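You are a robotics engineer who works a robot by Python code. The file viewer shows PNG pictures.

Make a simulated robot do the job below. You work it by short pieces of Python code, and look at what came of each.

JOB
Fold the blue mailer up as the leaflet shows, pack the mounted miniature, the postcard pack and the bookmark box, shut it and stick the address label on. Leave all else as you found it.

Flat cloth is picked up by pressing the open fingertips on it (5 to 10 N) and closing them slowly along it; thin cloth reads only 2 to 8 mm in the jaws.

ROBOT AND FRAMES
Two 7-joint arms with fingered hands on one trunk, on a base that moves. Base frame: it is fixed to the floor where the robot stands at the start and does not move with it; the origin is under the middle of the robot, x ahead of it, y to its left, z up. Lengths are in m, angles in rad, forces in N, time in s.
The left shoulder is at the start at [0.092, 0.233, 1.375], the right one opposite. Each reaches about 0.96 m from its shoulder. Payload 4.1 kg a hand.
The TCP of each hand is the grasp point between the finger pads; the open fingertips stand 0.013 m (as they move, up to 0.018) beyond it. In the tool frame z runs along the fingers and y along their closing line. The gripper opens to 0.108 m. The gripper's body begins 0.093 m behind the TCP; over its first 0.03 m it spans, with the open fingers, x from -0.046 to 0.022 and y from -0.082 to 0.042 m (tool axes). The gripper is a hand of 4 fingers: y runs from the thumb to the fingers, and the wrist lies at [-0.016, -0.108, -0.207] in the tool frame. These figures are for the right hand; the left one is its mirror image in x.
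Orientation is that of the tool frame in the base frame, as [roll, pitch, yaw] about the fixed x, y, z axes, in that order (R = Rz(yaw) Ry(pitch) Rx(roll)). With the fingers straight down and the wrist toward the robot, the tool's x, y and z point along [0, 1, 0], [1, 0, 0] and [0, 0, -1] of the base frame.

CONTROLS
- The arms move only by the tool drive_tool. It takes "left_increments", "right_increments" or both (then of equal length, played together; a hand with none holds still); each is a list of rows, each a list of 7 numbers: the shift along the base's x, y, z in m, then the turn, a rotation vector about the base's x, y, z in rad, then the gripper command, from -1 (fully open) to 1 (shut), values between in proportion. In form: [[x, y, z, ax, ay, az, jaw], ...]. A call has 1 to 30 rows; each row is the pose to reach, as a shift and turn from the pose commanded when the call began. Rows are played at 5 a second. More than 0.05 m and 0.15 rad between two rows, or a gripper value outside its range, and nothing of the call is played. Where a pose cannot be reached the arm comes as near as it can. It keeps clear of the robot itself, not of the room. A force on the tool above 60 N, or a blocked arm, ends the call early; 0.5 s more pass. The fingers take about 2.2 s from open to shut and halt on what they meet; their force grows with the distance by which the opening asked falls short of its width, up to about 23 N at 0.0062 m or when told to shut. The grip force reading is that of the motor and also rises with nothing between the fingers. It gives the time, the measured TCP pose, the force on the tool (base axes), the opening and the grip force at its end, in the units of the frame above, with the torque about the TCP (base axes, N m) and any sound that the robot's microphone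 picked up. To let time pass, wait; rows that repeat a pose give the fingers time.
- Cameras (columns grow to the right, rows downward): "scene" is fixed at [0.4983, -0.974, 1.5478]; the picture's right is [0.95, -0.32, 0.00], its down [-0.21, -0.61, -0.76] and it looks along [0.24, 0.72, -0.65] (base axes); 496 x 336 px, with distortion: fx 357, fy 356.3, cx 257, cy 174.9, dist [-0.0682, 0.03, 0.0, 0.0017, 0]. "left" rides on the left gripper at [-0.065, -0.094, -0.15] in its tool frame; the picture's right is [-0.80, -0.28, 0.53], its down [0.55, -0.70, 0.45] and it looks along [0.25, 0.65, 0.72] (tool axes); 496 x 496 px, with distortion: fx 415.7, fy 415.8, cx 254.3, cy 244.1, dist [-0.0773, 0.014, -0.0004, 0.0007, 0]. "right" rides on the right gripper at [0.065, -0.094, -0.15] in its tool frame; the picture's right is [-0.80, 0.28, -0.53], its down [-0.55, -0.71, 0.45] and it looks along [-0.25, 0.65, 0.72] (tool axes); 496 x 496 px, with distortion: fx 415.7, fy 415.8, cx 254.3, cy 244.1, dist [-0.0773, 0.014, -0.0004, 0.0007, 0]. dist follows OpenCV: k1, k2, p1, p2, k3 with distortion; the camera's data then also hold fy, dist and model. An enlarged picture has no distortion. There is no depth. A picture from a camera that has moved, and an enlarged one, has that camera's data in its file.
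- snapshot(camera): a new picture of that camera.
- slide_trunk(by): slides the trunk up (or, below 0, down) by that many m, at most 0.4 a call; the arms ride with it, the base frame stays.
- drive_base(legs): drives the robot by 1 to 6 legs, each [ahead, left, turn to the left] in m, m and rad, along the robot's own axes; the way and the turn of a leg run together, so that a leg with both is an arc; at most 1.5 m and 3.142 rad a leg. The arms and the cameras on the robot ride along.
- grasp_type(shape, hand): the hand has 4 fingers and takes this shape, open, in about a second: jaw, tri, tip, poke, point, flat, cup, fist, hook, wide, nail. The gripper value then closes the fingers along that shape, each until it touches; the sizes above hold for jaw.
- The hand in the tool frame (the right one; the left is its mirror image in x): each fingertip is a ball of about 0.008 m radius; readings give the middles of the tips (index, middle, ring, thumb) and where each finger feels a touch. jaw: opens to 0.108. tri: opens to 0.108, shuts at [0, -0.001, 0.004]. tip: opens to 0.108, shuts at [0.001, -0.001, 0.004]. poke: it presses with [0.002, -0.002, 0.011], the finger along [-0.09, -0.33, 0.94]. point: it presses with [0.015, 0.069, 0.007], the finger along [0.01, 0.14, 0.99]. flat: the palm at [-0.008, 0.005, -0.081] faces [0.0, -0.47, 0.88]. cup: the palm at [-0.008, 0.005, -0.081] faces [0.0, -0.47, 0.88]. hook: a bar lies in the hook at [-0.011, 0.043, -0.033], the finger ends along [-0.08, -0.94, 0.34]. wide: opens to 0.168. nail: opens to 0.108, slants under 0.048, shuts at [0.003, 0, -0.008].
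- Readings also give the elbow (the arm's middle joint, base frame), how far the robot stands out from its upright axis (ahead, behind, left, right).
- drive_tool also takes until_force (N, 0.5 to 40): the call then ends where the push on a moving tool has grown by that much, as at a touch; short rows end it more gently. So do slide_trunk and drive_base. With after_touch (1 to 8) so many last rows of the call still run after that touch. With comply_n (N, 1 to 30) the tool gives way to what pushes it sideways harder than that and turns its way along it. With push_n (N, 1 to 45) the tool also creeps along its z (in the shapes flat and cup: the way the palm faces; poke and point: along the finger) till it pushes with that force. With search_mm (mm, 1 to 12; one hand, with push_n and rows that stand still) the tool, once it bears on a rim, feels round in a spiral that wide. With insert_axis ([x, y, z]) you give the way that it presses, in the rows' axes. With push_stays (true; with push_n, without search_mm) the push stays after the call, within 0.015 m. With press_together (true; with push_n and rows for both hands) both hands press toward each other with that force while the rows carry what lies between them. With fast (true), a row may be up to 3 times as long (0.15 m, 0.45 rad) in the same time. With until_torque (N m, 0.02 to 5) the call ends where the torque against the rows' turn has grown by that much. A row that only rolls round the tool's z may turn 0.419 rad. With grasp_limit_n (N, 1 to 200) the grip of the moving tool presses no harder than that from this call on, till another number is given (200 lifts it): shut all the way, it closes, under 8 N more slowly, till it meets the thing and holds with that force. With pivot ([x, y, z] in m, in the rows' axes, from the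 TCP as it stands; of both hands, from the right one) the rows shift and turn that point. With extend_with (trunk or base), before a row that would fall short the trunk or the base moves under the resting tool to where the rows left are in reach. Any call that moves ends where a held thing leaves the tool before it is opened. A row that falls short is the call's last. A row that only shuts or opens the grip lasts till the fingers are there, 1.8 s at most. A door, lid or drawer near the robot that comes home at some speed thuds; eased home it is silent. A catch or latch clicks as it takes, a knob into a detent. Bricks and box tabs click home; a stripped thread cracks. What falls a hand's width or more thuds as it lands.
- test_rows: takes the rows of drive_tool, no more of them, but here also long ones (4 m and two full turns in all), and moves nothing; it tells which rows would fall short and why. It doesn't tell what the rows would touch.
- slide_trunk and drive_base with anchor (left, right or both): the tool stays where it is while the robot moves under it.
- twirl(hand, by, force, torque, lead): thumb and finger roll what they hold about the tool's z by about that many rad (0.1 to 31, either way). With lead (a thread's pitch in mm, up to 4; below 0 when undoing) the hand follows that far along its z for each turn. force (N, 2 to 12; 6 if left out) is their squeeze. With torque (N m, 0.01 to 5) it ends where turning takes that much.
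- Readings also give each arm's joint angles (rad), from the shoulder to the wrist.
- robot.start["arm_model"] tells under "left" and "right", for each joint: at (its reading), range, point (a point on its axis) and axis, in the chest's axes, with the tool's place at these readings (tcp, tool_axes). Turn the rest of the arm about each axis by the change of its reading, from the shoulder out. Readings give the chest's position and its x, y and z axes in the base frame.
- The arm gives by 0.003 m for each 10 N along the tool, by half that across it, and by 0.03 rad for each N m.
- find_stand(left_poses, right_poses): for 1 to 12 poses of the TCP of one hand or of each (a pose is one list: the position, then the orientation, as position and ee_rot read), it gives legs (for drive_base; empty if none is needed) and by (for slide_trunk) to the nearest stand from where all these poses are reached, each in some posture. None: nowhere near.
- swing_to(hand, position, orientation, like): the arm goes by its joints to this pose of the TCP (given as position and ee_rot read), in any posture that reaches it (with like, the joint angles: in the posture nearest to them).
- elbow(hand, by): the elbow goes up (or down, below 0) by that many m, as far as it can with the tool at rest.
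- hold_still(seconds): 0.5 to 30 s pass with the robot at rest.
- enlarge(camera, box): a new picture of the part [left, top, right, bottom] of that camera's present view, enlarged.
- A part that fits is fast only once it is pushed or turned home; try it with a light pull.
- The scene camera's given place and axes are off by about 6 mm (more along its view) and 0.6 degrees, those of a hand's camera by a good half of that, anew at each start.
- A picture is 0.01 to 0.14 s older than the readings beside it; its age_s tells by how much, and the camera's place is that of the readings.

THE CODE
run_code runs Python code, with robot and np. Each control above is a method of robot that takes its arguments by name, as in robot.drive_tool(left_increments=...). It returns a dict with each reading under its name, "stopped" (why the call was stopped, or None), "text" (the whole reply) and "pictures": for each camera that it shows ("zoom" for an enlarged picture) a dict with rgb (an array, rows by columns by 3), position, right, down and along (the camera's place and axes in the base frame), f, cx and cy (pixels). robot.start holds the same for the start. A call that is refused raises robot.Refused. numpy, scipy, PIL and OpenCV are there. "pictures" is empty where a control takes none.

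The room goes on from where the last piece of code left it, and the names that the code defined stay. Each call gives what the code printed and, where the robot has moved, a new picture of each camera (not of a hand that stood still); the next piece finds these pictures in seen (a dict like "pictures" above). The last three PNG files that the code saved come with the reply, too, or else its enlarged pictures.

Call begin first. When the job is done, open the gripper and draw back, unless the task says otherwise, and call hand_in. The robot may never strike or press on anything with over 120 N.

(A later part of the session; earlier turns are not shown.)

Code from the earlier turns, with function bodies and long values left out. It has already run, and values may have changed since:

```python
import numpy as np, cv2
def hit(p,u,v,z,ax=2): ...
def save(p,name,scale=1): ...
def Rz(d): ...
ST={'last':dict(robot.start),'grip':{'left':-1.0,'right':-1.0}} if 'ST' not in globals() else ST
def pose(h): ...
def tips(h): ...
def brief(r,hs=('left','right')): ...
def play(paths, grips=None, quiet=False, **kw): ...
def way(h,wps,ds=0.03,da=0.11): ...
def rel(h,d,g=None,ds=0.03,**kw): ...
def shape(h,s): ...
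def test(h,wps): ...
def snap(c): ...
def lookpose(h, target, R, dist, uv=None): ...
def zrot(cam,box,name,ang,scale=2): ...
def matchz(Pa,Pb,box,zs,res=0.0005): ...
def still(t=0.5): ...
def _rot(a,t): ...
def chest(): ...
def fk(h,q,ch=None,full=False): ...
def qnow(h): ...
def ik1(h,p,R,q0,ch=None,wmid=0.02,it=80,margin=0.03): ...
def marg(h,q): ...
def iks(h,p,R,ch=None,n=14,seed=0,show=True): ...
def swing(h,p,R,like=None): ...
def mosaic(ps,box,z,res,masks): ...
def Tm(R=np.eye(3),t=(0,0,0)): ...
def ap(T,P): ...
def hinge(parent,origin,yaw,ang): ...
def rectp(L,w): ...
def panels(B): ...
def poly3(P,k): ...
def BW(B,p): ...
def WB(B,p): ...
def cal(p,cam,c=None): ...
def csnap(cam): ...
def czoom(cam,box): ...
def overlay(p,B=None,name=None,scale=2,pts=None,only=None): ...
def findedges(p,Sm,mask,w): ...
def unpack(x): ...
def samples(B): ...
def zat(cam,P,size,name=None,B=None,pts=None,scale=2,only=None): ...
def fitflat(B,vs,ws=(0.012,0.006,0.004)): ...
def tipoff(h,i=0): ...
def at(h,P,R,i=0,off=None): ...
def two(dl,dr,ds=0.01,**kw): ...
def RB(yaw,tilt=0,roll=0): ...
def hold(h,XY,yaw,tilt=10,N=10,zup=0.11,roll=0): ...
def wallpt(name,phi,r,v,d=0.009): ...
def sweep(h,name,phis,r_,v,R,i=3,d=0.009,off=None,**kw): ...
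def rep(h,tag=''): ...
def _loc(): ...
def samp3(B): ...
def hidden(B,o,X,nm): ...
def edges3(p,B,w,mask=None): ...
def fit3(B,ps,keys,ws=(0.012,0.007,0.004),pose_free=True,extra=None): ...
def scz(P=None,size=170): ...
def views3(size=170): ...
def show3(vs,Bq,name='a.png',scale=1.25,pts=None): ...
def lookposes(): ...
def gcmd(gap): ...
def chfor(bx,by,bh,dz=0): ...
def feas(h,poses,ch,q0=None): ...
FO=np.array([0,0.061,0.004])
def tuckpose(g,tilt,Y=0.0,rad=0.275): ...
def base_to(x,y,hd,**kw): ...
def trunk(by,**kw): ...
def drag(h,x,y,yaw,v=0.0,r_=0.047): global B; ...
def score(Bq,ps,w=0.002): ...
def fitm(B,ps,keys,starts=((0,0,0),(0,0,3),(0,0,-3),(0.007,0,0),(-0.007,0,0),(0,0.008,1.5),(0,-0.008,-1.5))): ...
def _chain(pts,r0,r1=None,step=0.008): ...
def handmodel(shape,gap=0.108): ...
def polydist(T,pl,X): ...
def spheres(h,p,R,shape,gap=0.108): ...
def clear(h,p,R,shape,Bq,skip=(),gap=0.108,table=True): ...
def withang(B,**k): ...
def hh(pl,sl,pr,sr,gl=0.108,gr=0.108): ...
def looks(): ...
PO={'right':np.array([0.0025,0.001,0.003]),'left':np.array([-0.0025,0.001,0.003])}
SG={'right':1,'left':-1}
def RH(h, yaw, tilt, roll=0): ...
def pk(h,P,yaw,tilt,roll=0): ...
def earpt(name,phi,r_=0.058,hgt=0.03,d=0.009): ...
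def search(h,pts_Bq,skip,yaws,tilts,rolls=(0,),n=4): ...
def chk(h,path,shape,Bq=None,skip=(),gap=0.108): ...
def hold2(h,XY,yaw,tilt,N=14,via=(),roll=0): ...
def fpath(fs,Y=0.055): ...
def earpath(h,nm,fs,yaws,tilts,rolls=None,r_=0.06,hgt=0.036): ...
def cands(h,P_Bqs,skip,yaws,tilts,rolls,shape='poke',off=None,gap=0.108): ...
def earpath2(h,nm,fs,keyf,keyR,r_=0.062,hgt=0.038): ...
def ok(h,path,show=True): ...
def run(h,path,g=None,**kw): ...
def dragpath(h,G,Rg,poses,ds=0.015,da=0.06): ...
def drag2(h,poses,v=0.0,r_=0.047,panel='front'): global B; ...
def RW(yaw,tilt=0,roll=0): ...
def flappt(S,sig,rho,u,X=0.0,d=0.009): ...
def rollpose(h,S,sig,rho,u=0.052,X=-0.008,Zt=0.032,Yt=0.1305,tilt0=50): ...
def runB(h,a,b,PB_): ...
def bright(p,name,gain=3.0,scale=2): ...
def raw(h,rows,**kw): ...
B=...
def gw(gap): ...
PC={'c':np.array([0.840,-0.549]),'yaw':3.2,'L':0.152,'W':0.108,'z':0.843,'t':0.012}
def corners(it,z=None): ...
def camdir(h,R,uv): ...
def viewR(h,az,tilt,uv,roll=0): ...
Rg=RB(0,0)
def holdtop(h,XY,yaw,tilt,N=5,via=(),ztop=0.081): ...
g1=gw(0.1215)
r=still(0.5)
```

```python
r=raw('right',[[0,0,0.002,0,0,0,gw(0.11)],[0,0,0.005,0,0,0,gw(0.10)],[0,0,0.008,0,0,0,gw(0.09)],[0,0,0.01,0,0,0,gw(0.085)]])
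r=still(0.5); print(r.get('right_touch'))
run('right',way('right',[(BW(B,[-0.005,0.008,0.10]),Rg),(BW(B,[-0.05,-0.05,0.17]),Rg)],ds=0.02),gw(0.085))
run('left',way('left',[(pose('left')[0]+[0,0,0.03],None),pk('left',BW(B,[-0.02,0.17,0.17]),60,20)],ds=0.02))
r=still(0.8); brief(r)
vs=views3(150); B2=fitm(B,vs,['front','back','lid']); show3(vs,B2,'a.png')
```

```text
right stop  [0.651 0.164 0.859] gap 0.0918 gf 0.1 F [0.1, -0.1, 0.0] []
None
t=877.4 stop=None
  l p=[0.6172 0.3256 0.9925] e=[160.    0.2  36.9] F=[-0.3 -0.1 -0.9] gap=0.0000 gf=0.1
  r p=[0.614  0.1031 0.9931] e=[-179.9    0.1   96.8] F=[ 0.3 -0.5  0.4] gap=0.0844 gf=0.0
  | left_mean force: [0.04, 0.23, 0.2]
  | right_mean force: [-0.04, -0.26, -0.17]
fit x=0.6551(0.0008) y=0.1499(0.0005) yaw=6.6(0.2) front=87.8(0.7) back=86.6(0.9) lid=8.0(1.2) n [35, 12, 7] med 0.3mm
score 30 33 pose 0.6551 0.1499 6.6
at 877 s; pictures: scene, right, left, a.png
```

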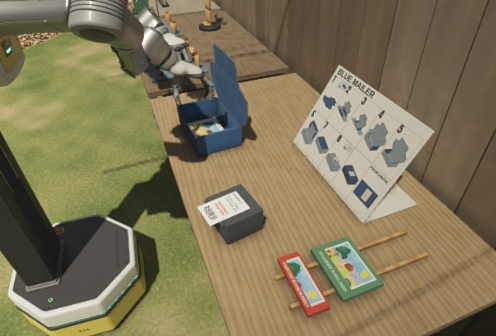

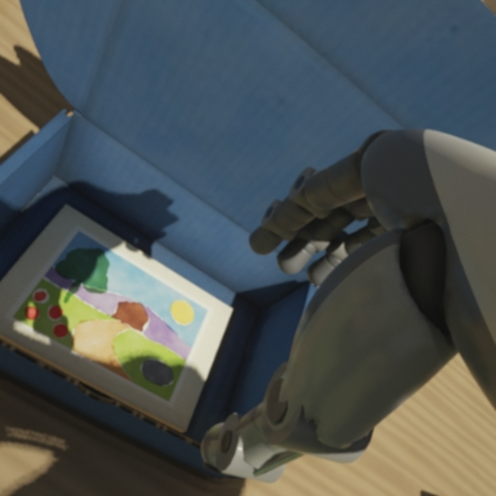

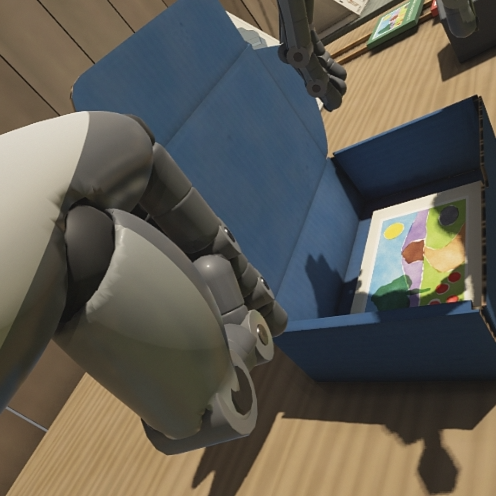

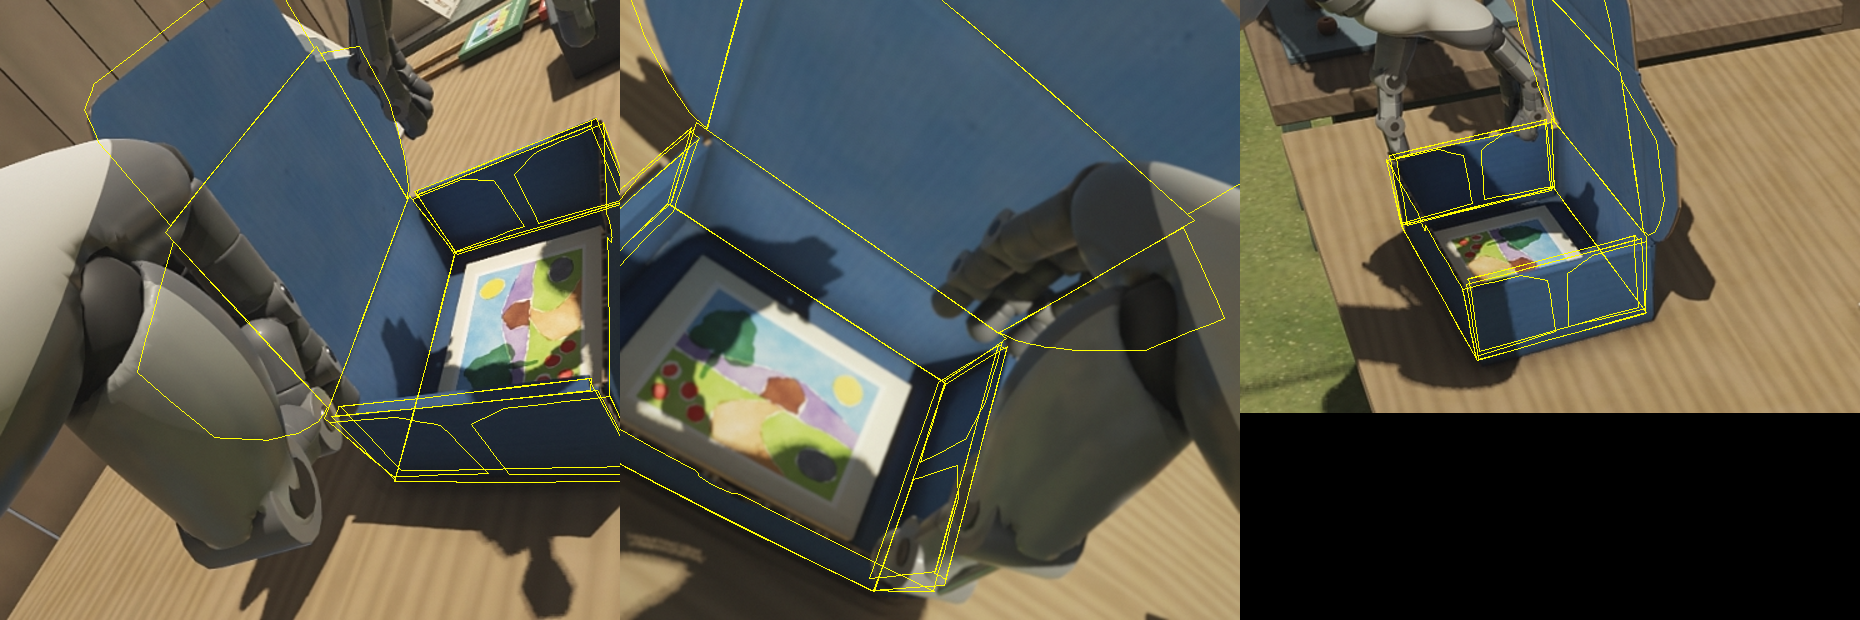

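```python
pr=way('right',[(BW(B,[-0.08,-0.17,0.22]),RB(10,5))],ds=0.03); run('right',pr)
R_,yw,el=viewR('left',B['yaw']-60,5,(380,200)); p_=lookpose('left',BW(B,[0.02,0,0.06]),R_,0.48,(380,200)); pl=way('left',[(p_,R_)]); print(WB(B,p_),chk('left',pl,'poke')); run('left',pl); VL2=(p_,R_)
still(0.8)
vs=views3(150); B2=fitm(withang(B,back=86,lid=6),vs,['front','back','lid','tuck']); show3(vs,B2,'a.png')
```

```text
[-0.029   0.2296  0.2724] (0.065, 'oth', 'wingL')
fit x=0.6587(0.0002) y=0.1400(0.0002) yaw=6.6(0.1) front=86.5(0.2) back=85.7(0.5) lid=6.8(0.8) tuck=-0.2(1.2) n [46, 43, 90] med 0.6mm
score 62 80 pose 0.6587 0.1400 6.6
at 881 s; pictures: scene, right, left, a.png
```

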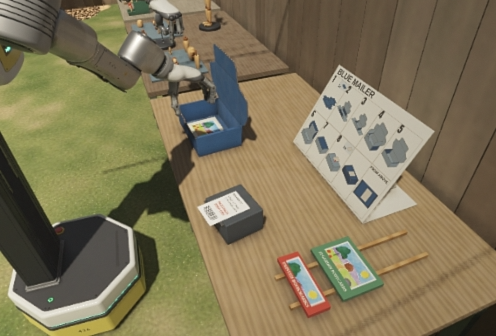

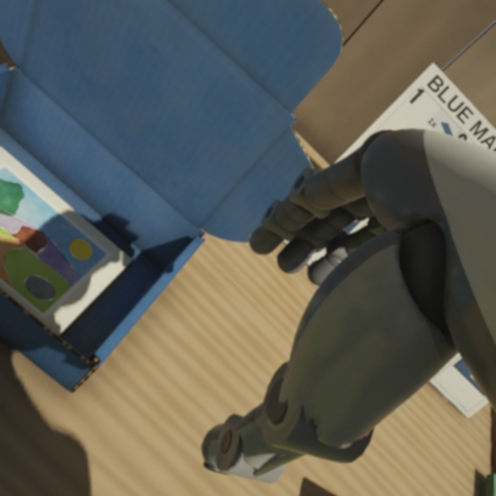

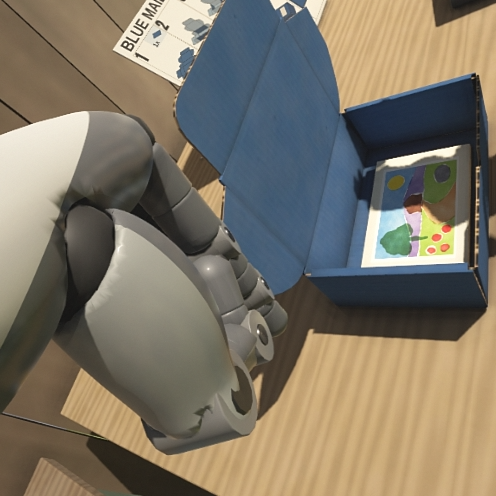

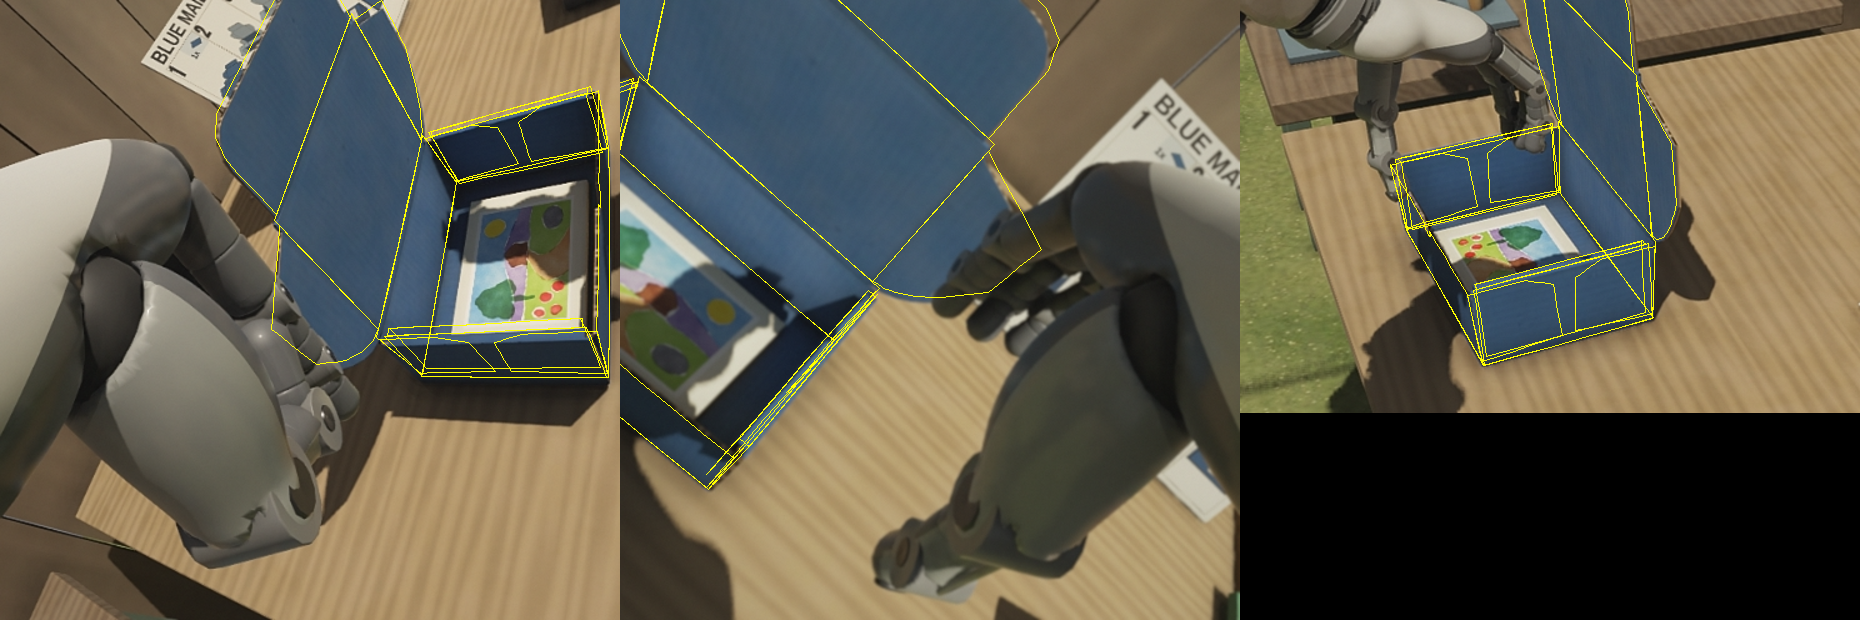

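```python
B=dict(B2,y=0.142)
run('left',way('left',[([0.50,0.44,1.1],RW(-40,10))]))
r=base_to(0.03,-0.334,0)
Rp=RW(PC['yaw'],0); Gp=np.r_[PC['c'],0.838]+Rz(PC['yaw'])@np.array([-0.001,0.008,0])
run('right',way('right',[(Gp+[-0.05,0,0.13],Rp),(Gp+[0,0,0.045],Rp)],ds=0.03),gw(0.126))
r=still(0.8); brief(r,('right',)); print(tips('right'),qnow('right'))
overlay(csnap('right'),None,'b.png',2,pts=corners(PC)); zat('scene',[0.8,-0.55,0.85],180,'c.png',pts=corners(PC))
```

```text
base [0.0345, -0.3309, -0.0] None
t=889.8 stop=None
  r p=[ 0.8416 -0.5429  0.8802] e=[180.    0.1  93.3] F=[-0.4 -0.3  0. ] gap=0.1252 gf=0.0
  | left_mean force: [0.04, -0.1, -0.22]
  | right_mean force: [-0.12, 0.0, -0.1]
[[ 0.9108 -0.5302  0.8819]
 [ 0.9114 -0.549   0.8811]
 [ 0.9137 -0.5658  0.885 ]
 [ 0.7722 -0.5548  0.8833]] [ 1.349  0.679 -2.04   1.215  0.766 -0.442  1.573]
at 890 s; pictures: scene, right, left, b.png, c.png
```

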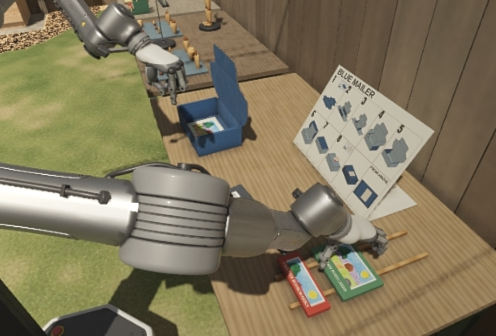

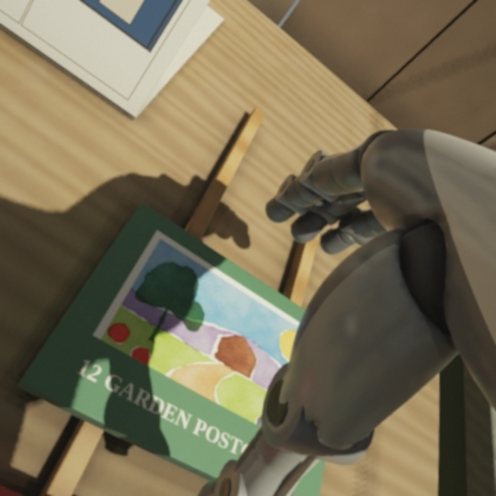

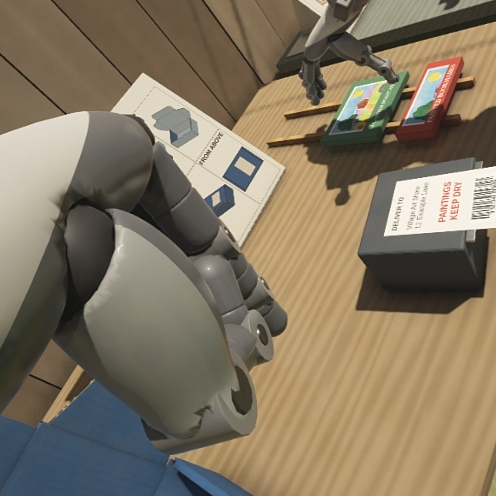

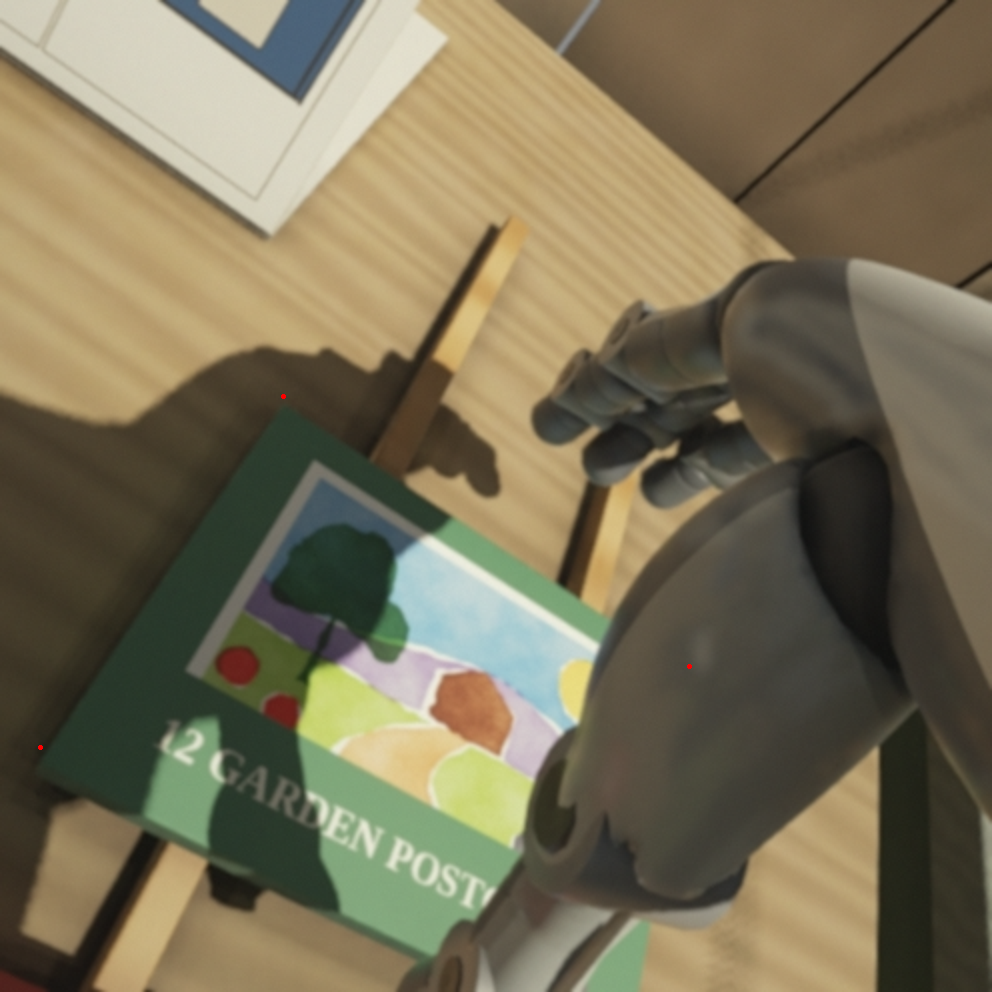

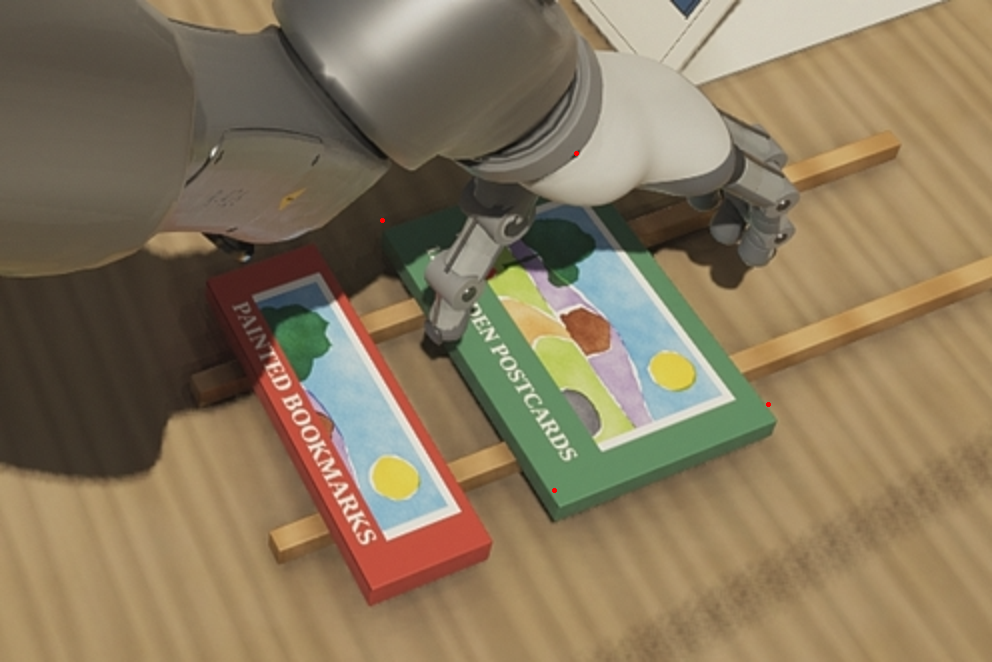

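```python
p=csnap('right')
for n,(u,v),z in (('far-left',(285,407),0.843),('near-left',(38,768),0.843),('near edge',(430,958),0.843),('far edge',(603,614),0.843),('rail1 far',(392,468),0.831),('rail1 near',(186,850),0.831),('rail2 far',(594,590),0.831)):
    print(n,hit(p,u/2,v/2,z))
print(corners(PC))
```

```text
far-left [ 0.8871 -0.4723  0.843 ]
near-left [ 0.7783 -0.4783  0.843 ]
near edge [ 0.7844 -0.5717  0.843 ]
far edge [ 0.8947 -0.586   0.843 ]
rail1 far [ 0.9017 -0.5078  0.831 ]
rail1 near [ 0.7815 -0.5137  0.831 ]
rail2 far [ 0.9106 -0.5865  0.831 ]
[[ 0.8897 -0.4701  0.843 ]
 [ 0.8982 -0.6219  0.843 ]
 [ 0.7903 -0.6279  0.843 ]
 [ 0.7818 -0.4761  0.843 ]]
at 890 s; pictures: none, as the robot has not moved
```

```python
h='right'; Gp=np.array([0.8365,-0.5425,0.8375])
r=play({h:way(h,[(Gp+[0,0,0.025],Rp),(Gp,Rp)],ds=0.004)},{h:gw(0.126)},until_force=2,quiet=True); print(r['stopped'])
r=still(0.5); print(tips(h),r.get('right_touch'))
assert tips(h)[0][2]<0.843
r=raw(h,[[0,0,0,0,0,0,gw(g_)] for g_ in (0.120,0.115,0.110,0.105,0.098,0.098,0.098)],grasp_limit_n=9)
r=still(0.6); brief(r,(h,)); print(tips(h)); gg=gw(0.098)
if r['right_finger_force']>6:
    r=raw(h,[[0,0,z,0,0,0,gg] for z in (0.002,0.005,0.009,0.014,0.02,0.026,0.03)]); r=still(0.6); brief(r,(h,))
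save(csnap('right'),'b.png',1.5); zat('scene',[0.8,-0.55,0.85],180,'c.png')
```

```text
None
[[ 0.9029 -0.5294  0.8405]
 [ 0.9035 -0.5482  0.8397]
 [ 0.9058 -0.565   0.8436]
 [ 0.7643 -0.554   0.8419]] None
right stop  [ 0.8339 -0.5417  0.8406] gap 0.1056 gf 9.2 F [0.63, 0.05, 0.84] []
t=896.3 stop=None
  r p=[ 0.8341 -0.542   0.8414] e=[-179.9    0.1   93.1] F=[3.1 1.  6.1] gap=0.1085 gf=9.1
  | left_mean force: [-0.15, 0.35, 0.22]
  | right_mean force: [1.85, 0.06, 5.81]
  | right_touch: [[0.0096, 0.0564, -0.0032], [-0.0098, 0.0566, 0.0033], [-0.0274, 0.0564, 0.0], [-0.0065, -0.0521, -0.003]]
[[ 0.8967 -0.5299  0.8382]
 [ 0.8959 -0.5486  0.838 ]
 [ 0.8981 -0.5653  0.8415]
 [ 0.7748 -0.5525  0.8393]]
right stop  [ 0.8334 -0.5421  0.8693] gap 0.1056 gf 8.7 F [0.3, 0.8, -0.5] []
t=898.7 stop=None
  r p=[ 0.8335 -0.5423  0.869 ] e=[180.    0.2  93.2] F=[-0.4  0.3 -0.7] gap=0.1051 gf=9.1
  | left_mean force: [-0.06, -0.04, 0.12]
  | right_mean force: [0.18, -0.01, -1.14]
  | right_touch: [[0.0084, 0.0537, -0.0015], [-0.0102, 0.055, 0.004], -, [-0.0065, -0.0531, -0.0016]]
at 899 s; pictures: scene, right, b.png, c.png
```

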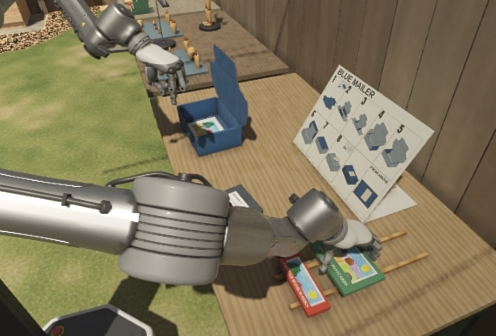

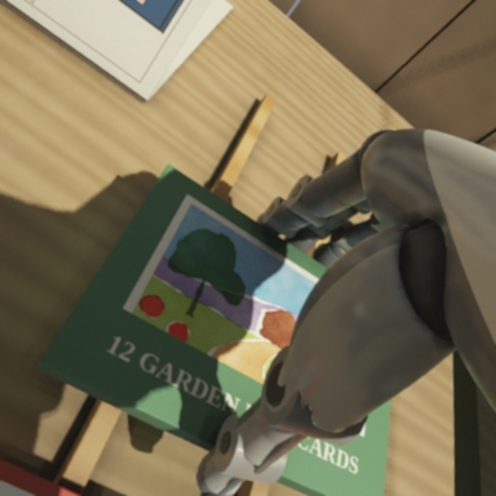

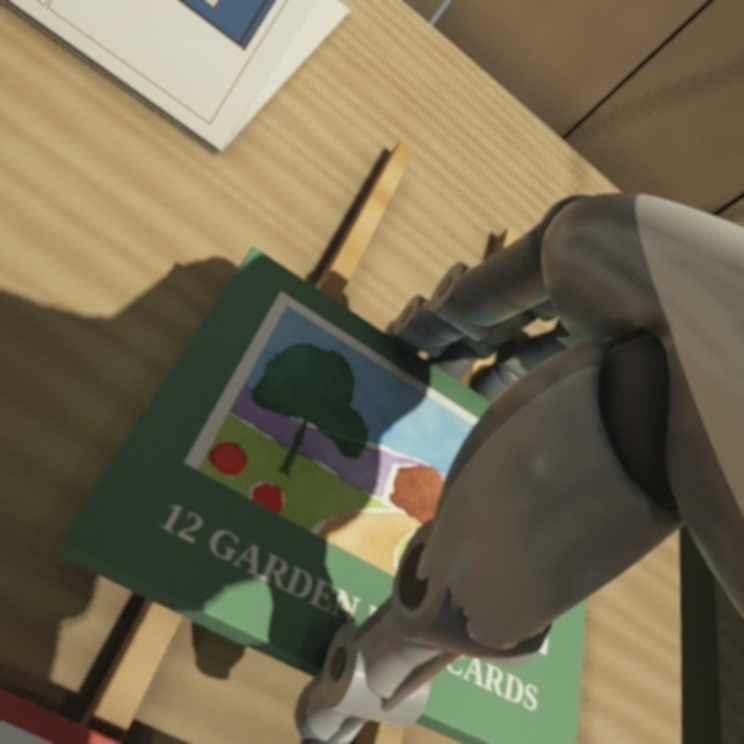

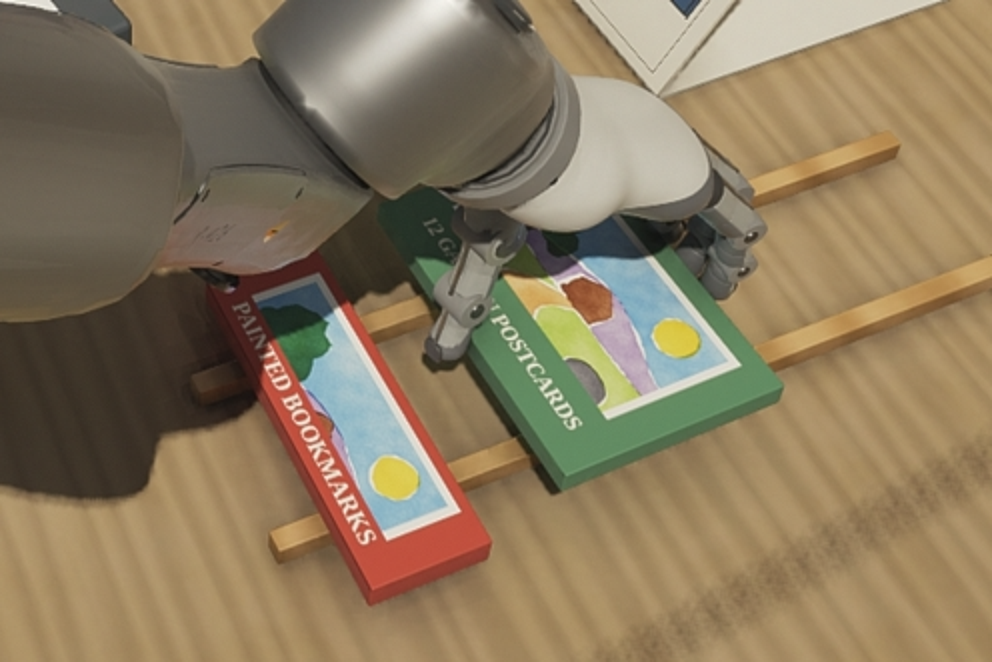

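```python
p0=csnap('right')
run('right',way('right',[([0.825,-0.54,0.91],Rp),([0.76,-0.51,0.98],RW(4,0)),([0.64,-0.46,1.0],RW(6.6,0))],ds=0.018),gg)
r=still(0.6); brief(r,('right',))
assert r['right_finger_force']>6
r=base_to(-0.01,-0.331,0); r=base_to(-0.01,0.19,0)
r=still(0.6); brief(r)
R_,yw,el=viewR('left',B['yaw']-84,5,(380,200)); p_=lookpose('left',BW(B,[0,0,0.06]),R_,0.43,(380,200)); pl=way('left',[(p_,R_)]); print(chk('left',pl,'poke')); run('left',pl); VL=(p_,R_)
Rg=RB(0,0)
run('right',way('right',[(BW(B,[-0.02,0.008,0.12]),Rg),(BW(B,[-0.008,0.008,0.105]),Rg)],ds=0.015),gg,until_force=2)
r=still(0.8); brief(r,('right',)); print(WB(B,tips('right')))
overlay(csnap('left'),B,'a.png',2); overlay(csnap('right'),B,'b.png',1.5); zat('scene',BW(B,[0,0,0.08]),130,'c.png',B=B,scale=2)
```

```text
t=899.5 stop=stopped in row 2 (right hand): the held thing left the tool; the commanded pose is now the measured one
  r p=[ 0.8345 -0.5427  0.8701] e=[-179.9    0.2   93.2] F=[-0.1  0.   0.5] gap=0.1026 gf=8.7
t=900.0 stop=None
  r p=[ 0.8344 -0.5431  0.8703] e=[180.    0.2  93.2] F=[ 0.2 -0.8 -0.6] gap=0.1011 gf=0.0
  | left_mean force: [-0.2, 0.11, 0.23]
  | right_mean force: [0.2, -0.04, -0.06]
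Traceback (most recent call last):
  File "code142", line 4, in <module>
    assert r['right_finger_force']>6
           ^^^^^^^^^^^^^^^^^^^^^^^^^
AssertionError
at 900 s; pictures: scene, right
```

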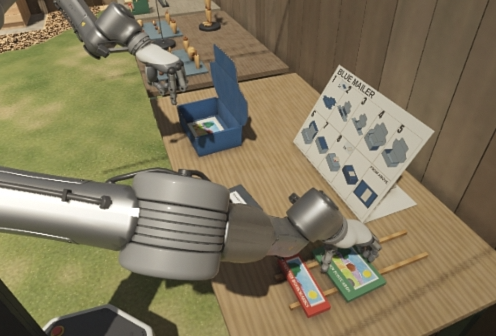

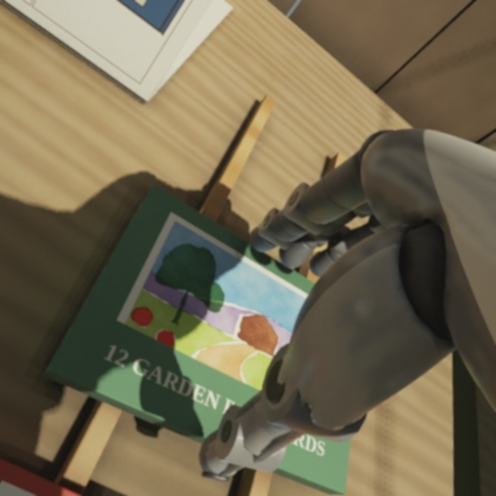

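```python
r=raw(h,[[0,0,0.005,0,0,0,gw(0.115)],[0,0,0.01,0,0,0,gw(0.126)],[0,0,0.01,0,0,0,gw(0.126)]]); still(0.8)
p=csnap('right'); PC2=dict(PC,c=np.array([0.837,-0.551]))
overlay(p,None,'b.png',2,pts=corners(PC2)); zat('scene',[0.8,-0.55,0.85],180,'c.png',pts=corners(PC))
```

```text
right stop  [ 0.8338 -0.5431  0.8791] gap 0.1247 gf 0.2 F [-0.1, -0.8, 0.5] []
at 902 s; pictures: scene, right, b.png, c.png
```

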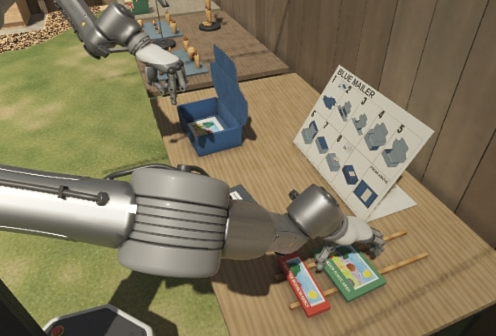

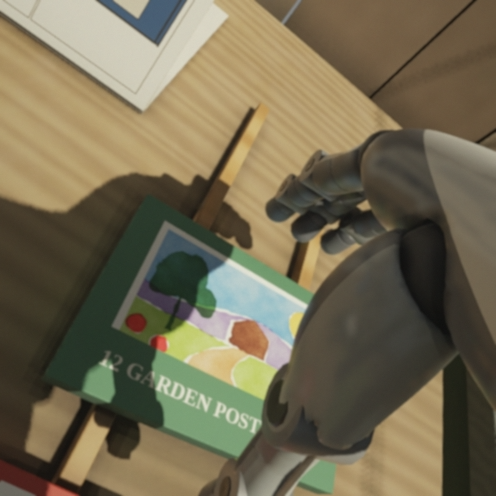

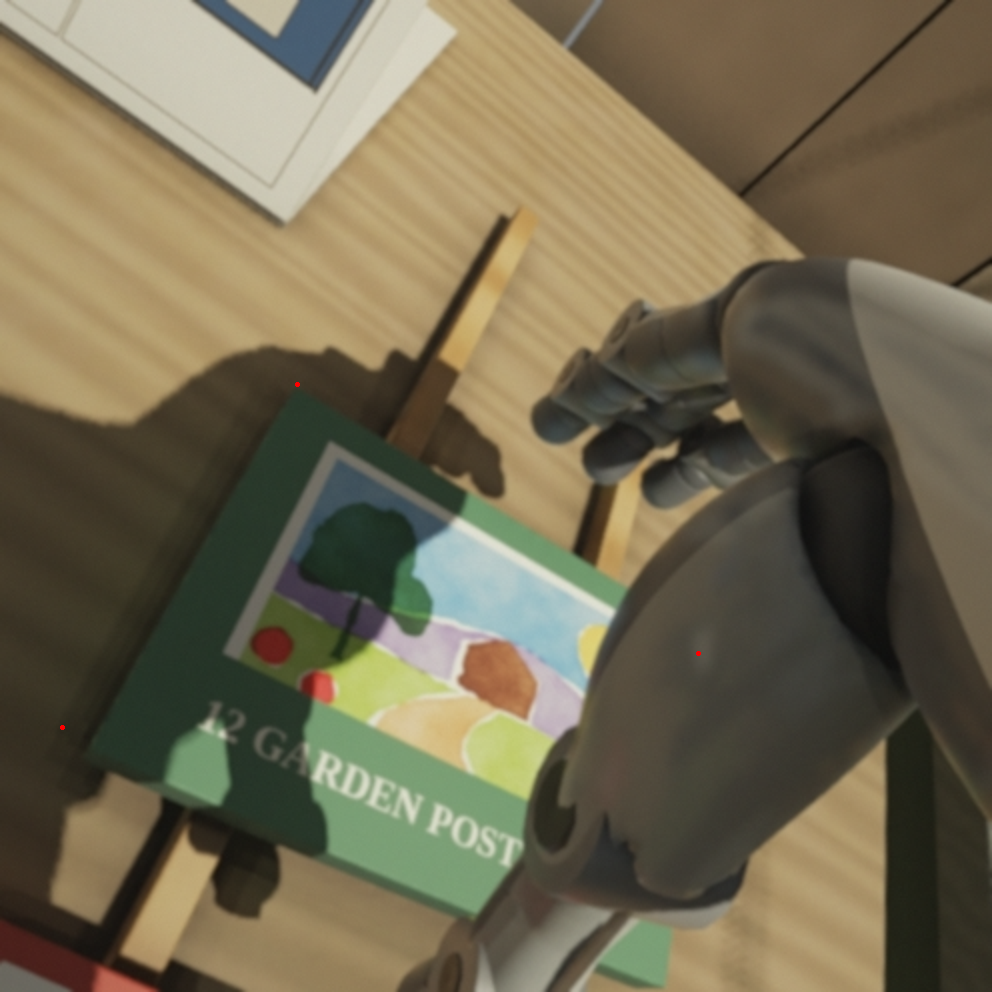

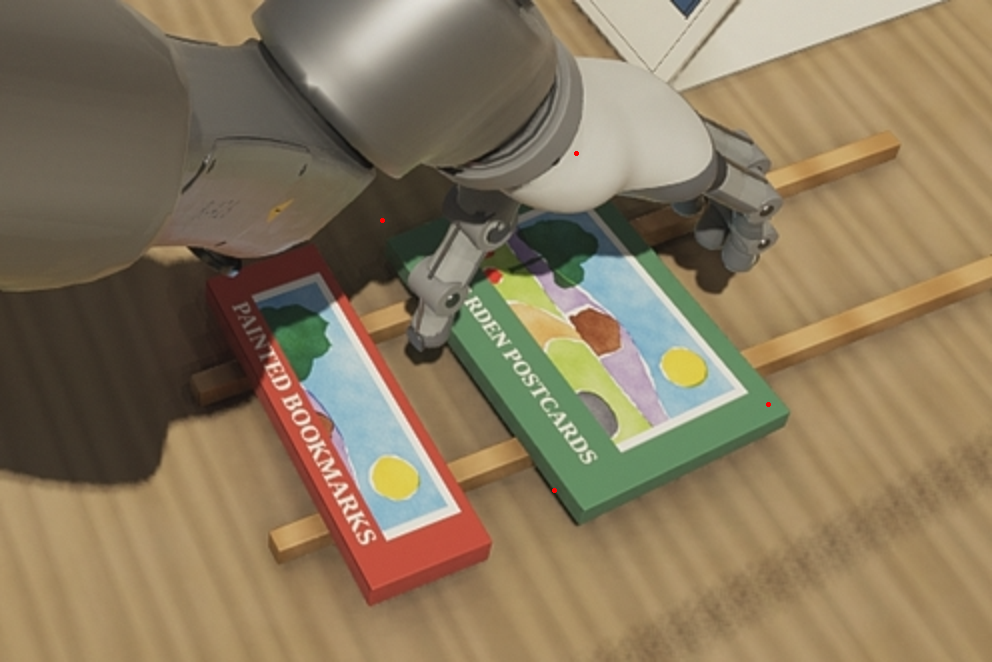

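```python
a=hit(p,297/2,392/2,0.843); b=hit(p,88/2,745/2,0.843); c=hit(p,663/2,978/2,0.843); d=hit(p,625/2,585/2,0.843)
print(a,b,c,d); yw=np.degrees(np.arctan2(c[0]-b[0],-(c[1]-b[1]))); yw2=np.degrees(np.arctan2(d[0]-a[0],-(d[1]-a[1]))); ctr=(a+c)/2; print(yw,yw2,ctr)
yw=(yw+yw2)/2; Rp=RW(yw,0); Gp=np.r_[ctr[:2],0.8335]+Rz(yw)@np.array([-0.001,0.009,0]); print(Gp)
r=play({h:way(h,[(Gp+[0,0,0.03],Rp)],ds=0.006)},{h:gw(0.126)},until_force=2,quiet=True); still(0.5)
err=Gp+[0,0,0.03]-pose(h)[0]; print(err,tips(h))
r=play({h:way(h,[(Gp+[0,0,0.006],Rp)],ds=0.004)},{h:gw(0.126)},until_force=2,quiet=True); print(r['stopped']); still(0.5)
r=play({h:way(h,[(Gp,Rp)],ds=0.002)},{h:gw(0.126)},until_force=2,quiet=True); print(r['stopped'])
r=still(0.5); print(pose(h)[0],tips(h),r.get('right_touch'))
save(csnap('right'),'b.png',1.5); zat('scene',[0.8,-0.55,0.85],180,'c.png')
```

```text
[ 0.8843 -0.4734  0.843 ] [ 0.7785 -0.4843  0.843 ] [ 0.7982 -0.6356  0.843 ] [ 0.8999 -0.5901  0.843 ]
7.414158375263912 7.591197534256685 [ 0.8412 -0.5545  0.843 ]
[ 0.8391 -0.5457  0.8335]
[ 0.0002 -0.002  -0.0021] [[ 0.9079 -0.5261  0.8675]
 [ 0.9099 -0.5444  0.8665]
 [ 0.9135 -0.561   0.8708]
 [ 0.7707 -0.5612  0.8676]]
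None
None
[ 0.8397 -0.5468  0.8337] [[ 0.9087 -0.5291  0.836 ]
 [ 0.9107 -0.5474  0.8351]
 [ 0.9143 -0.564   0.8395]
 [ 0.7715 -0.5644  0.8353]] None
at 908 s; pictures: scene, right, b.png, c.png
```

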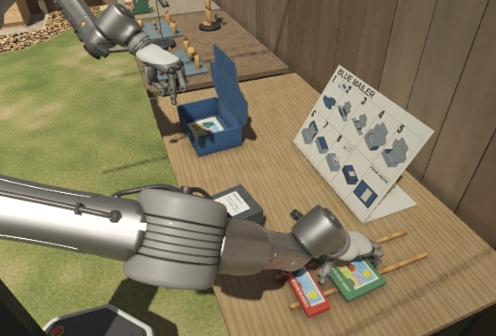

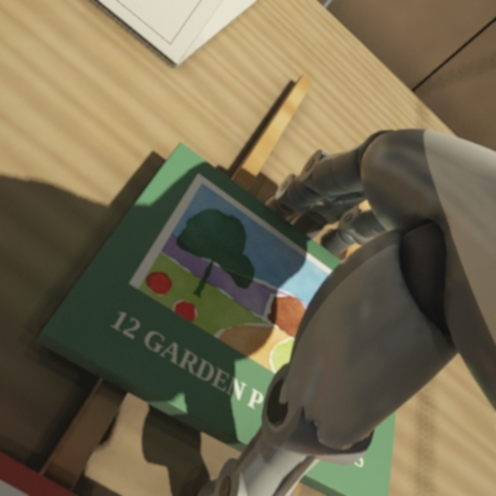

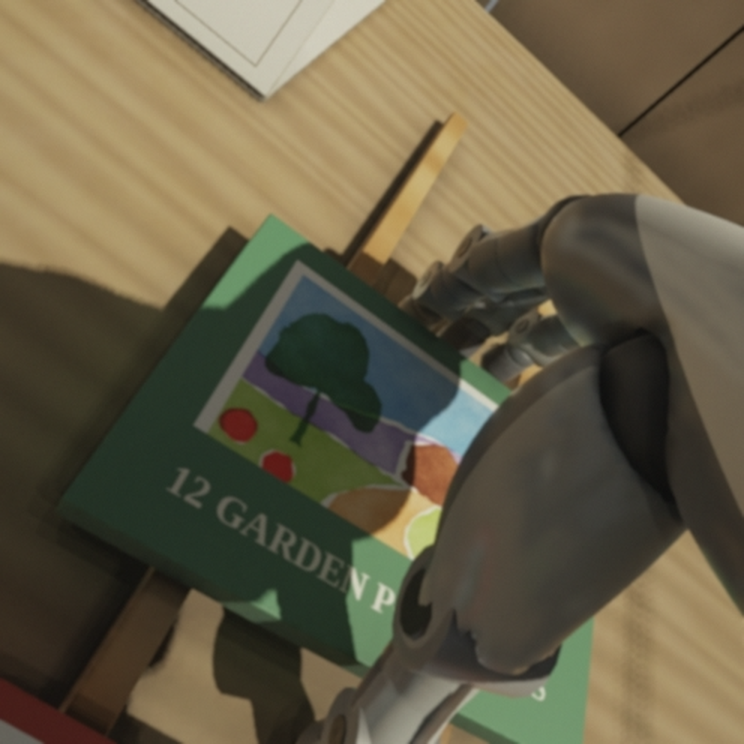

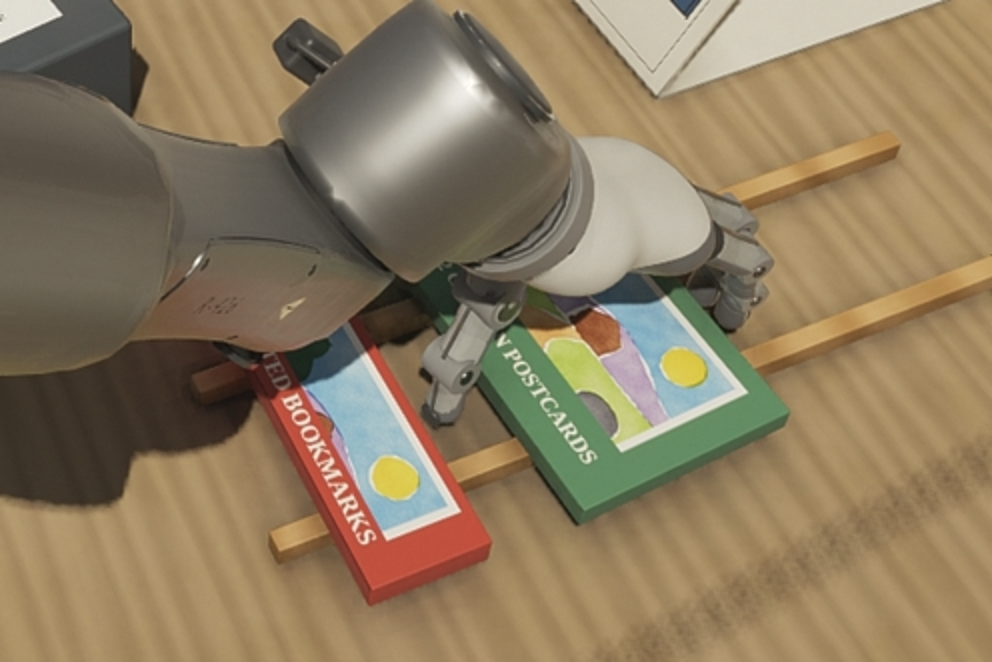

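```python
r=raw(h,[[0,0,-0.0015,0,0,0,gw(0.126)]],until_force=2)
r=raw(h,[[0,0,0,0,0,0,gw(g_)] for g_ in (0.120,0.115,0.111,0.107,0.103,0.100,0.100)],grasp_limit_n=10)
r=still(0.6); brief(r,(h,)); print(tips(h)); gg=gw(0.100)
r=raw(h,[[0,0,z,0,0,0,gg] for z in (0.002,0.004,0.006,0.009)])
for k in range(4):
    r=still(1.0); print(r['right_finger_gap'],r['right_finger_force'],r['right_mean force'],r.get('right_touch'))
save(csnap('right'),'b.png',1.5); zat('scene',[0.8,-0.55,0.85],180,'c.png')
```

```text
right stop  [ 0.839  -0.5456  0.8302] gap 0.1247 gf 0.0 F [-0.5, 0.6, -0.2] []
right stop  [ 0.8394 -0.547   0.8332] gap 0.1088 gf 9.5 F [0.67, -0.06, 1.99] []
t=912.3 stop=None
  r p=[ 0.8399 -0.5469  0.8327] e=[179.7   0.2  97.6] F=[ 0.2 -0.5  5. ] gap=0.1051 gf=10.0
  | left_mean force: [0.03, -0.01, 0.0]
  | right_mean force: [0.66, -0.26, 5.49]
  | right_touch: [[0.0105, 0.0549, -0.0101], [-0.0097, 0.0554, 0.0023], [-0.0283, 0.0551, 0.001], [-0.005, -0.0522, -0.011]]
[[ 0.902  -0.529   0.8298]
 [ 0.9011 -0.5494  0.8292]
 [ 0.905  -0.5659  0.8318]
 [ 0.7818 -0.5617  0.8302]]
right stop  [ 0.84   -0.5478  0.8396] gap 0.1052 gf 10.3 F [-0.1, 0.1, -1.2] []
0.1052 10.3 [-0.23, 0.04, -1.31] [[0.0109, 0.0552, -0.0099], [-0.0105, 0.0553, 0.0024], [-0.0276, 0.0548, 0.0013], [-0.0067, -0.0518, -0.0102]]
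0.1052 9.9 [0.1, 0.31, -1.06] [[0.0105, 0.055, -0.0099], [-0.0104, 0.0545, 0.0016], [-0.0282, 0.0558, 0.0013], [-0.0065, -0.0518, -0.0092]]
0.1078 10.5 [0.01, -0.07, -0.95] [[0.0098, 0.0564, -0.0082], [-0.0106, 0.0562, 0.0034], [-0.0278, 0.0557, 0.0008], [-0.0063, -0.052, -0.0099]]
0.1086 9.9 [0.03, -0.13, -0.81] [[0.0087, 0.0559, -0.009], [-0.0098, 0.0558, 0.004], [-0.0282, 0.0558, 0.001], [-0.0064, -0.0518, -0.0075]]
at 918 s; pictures: scene, right, b.png, c.png
```

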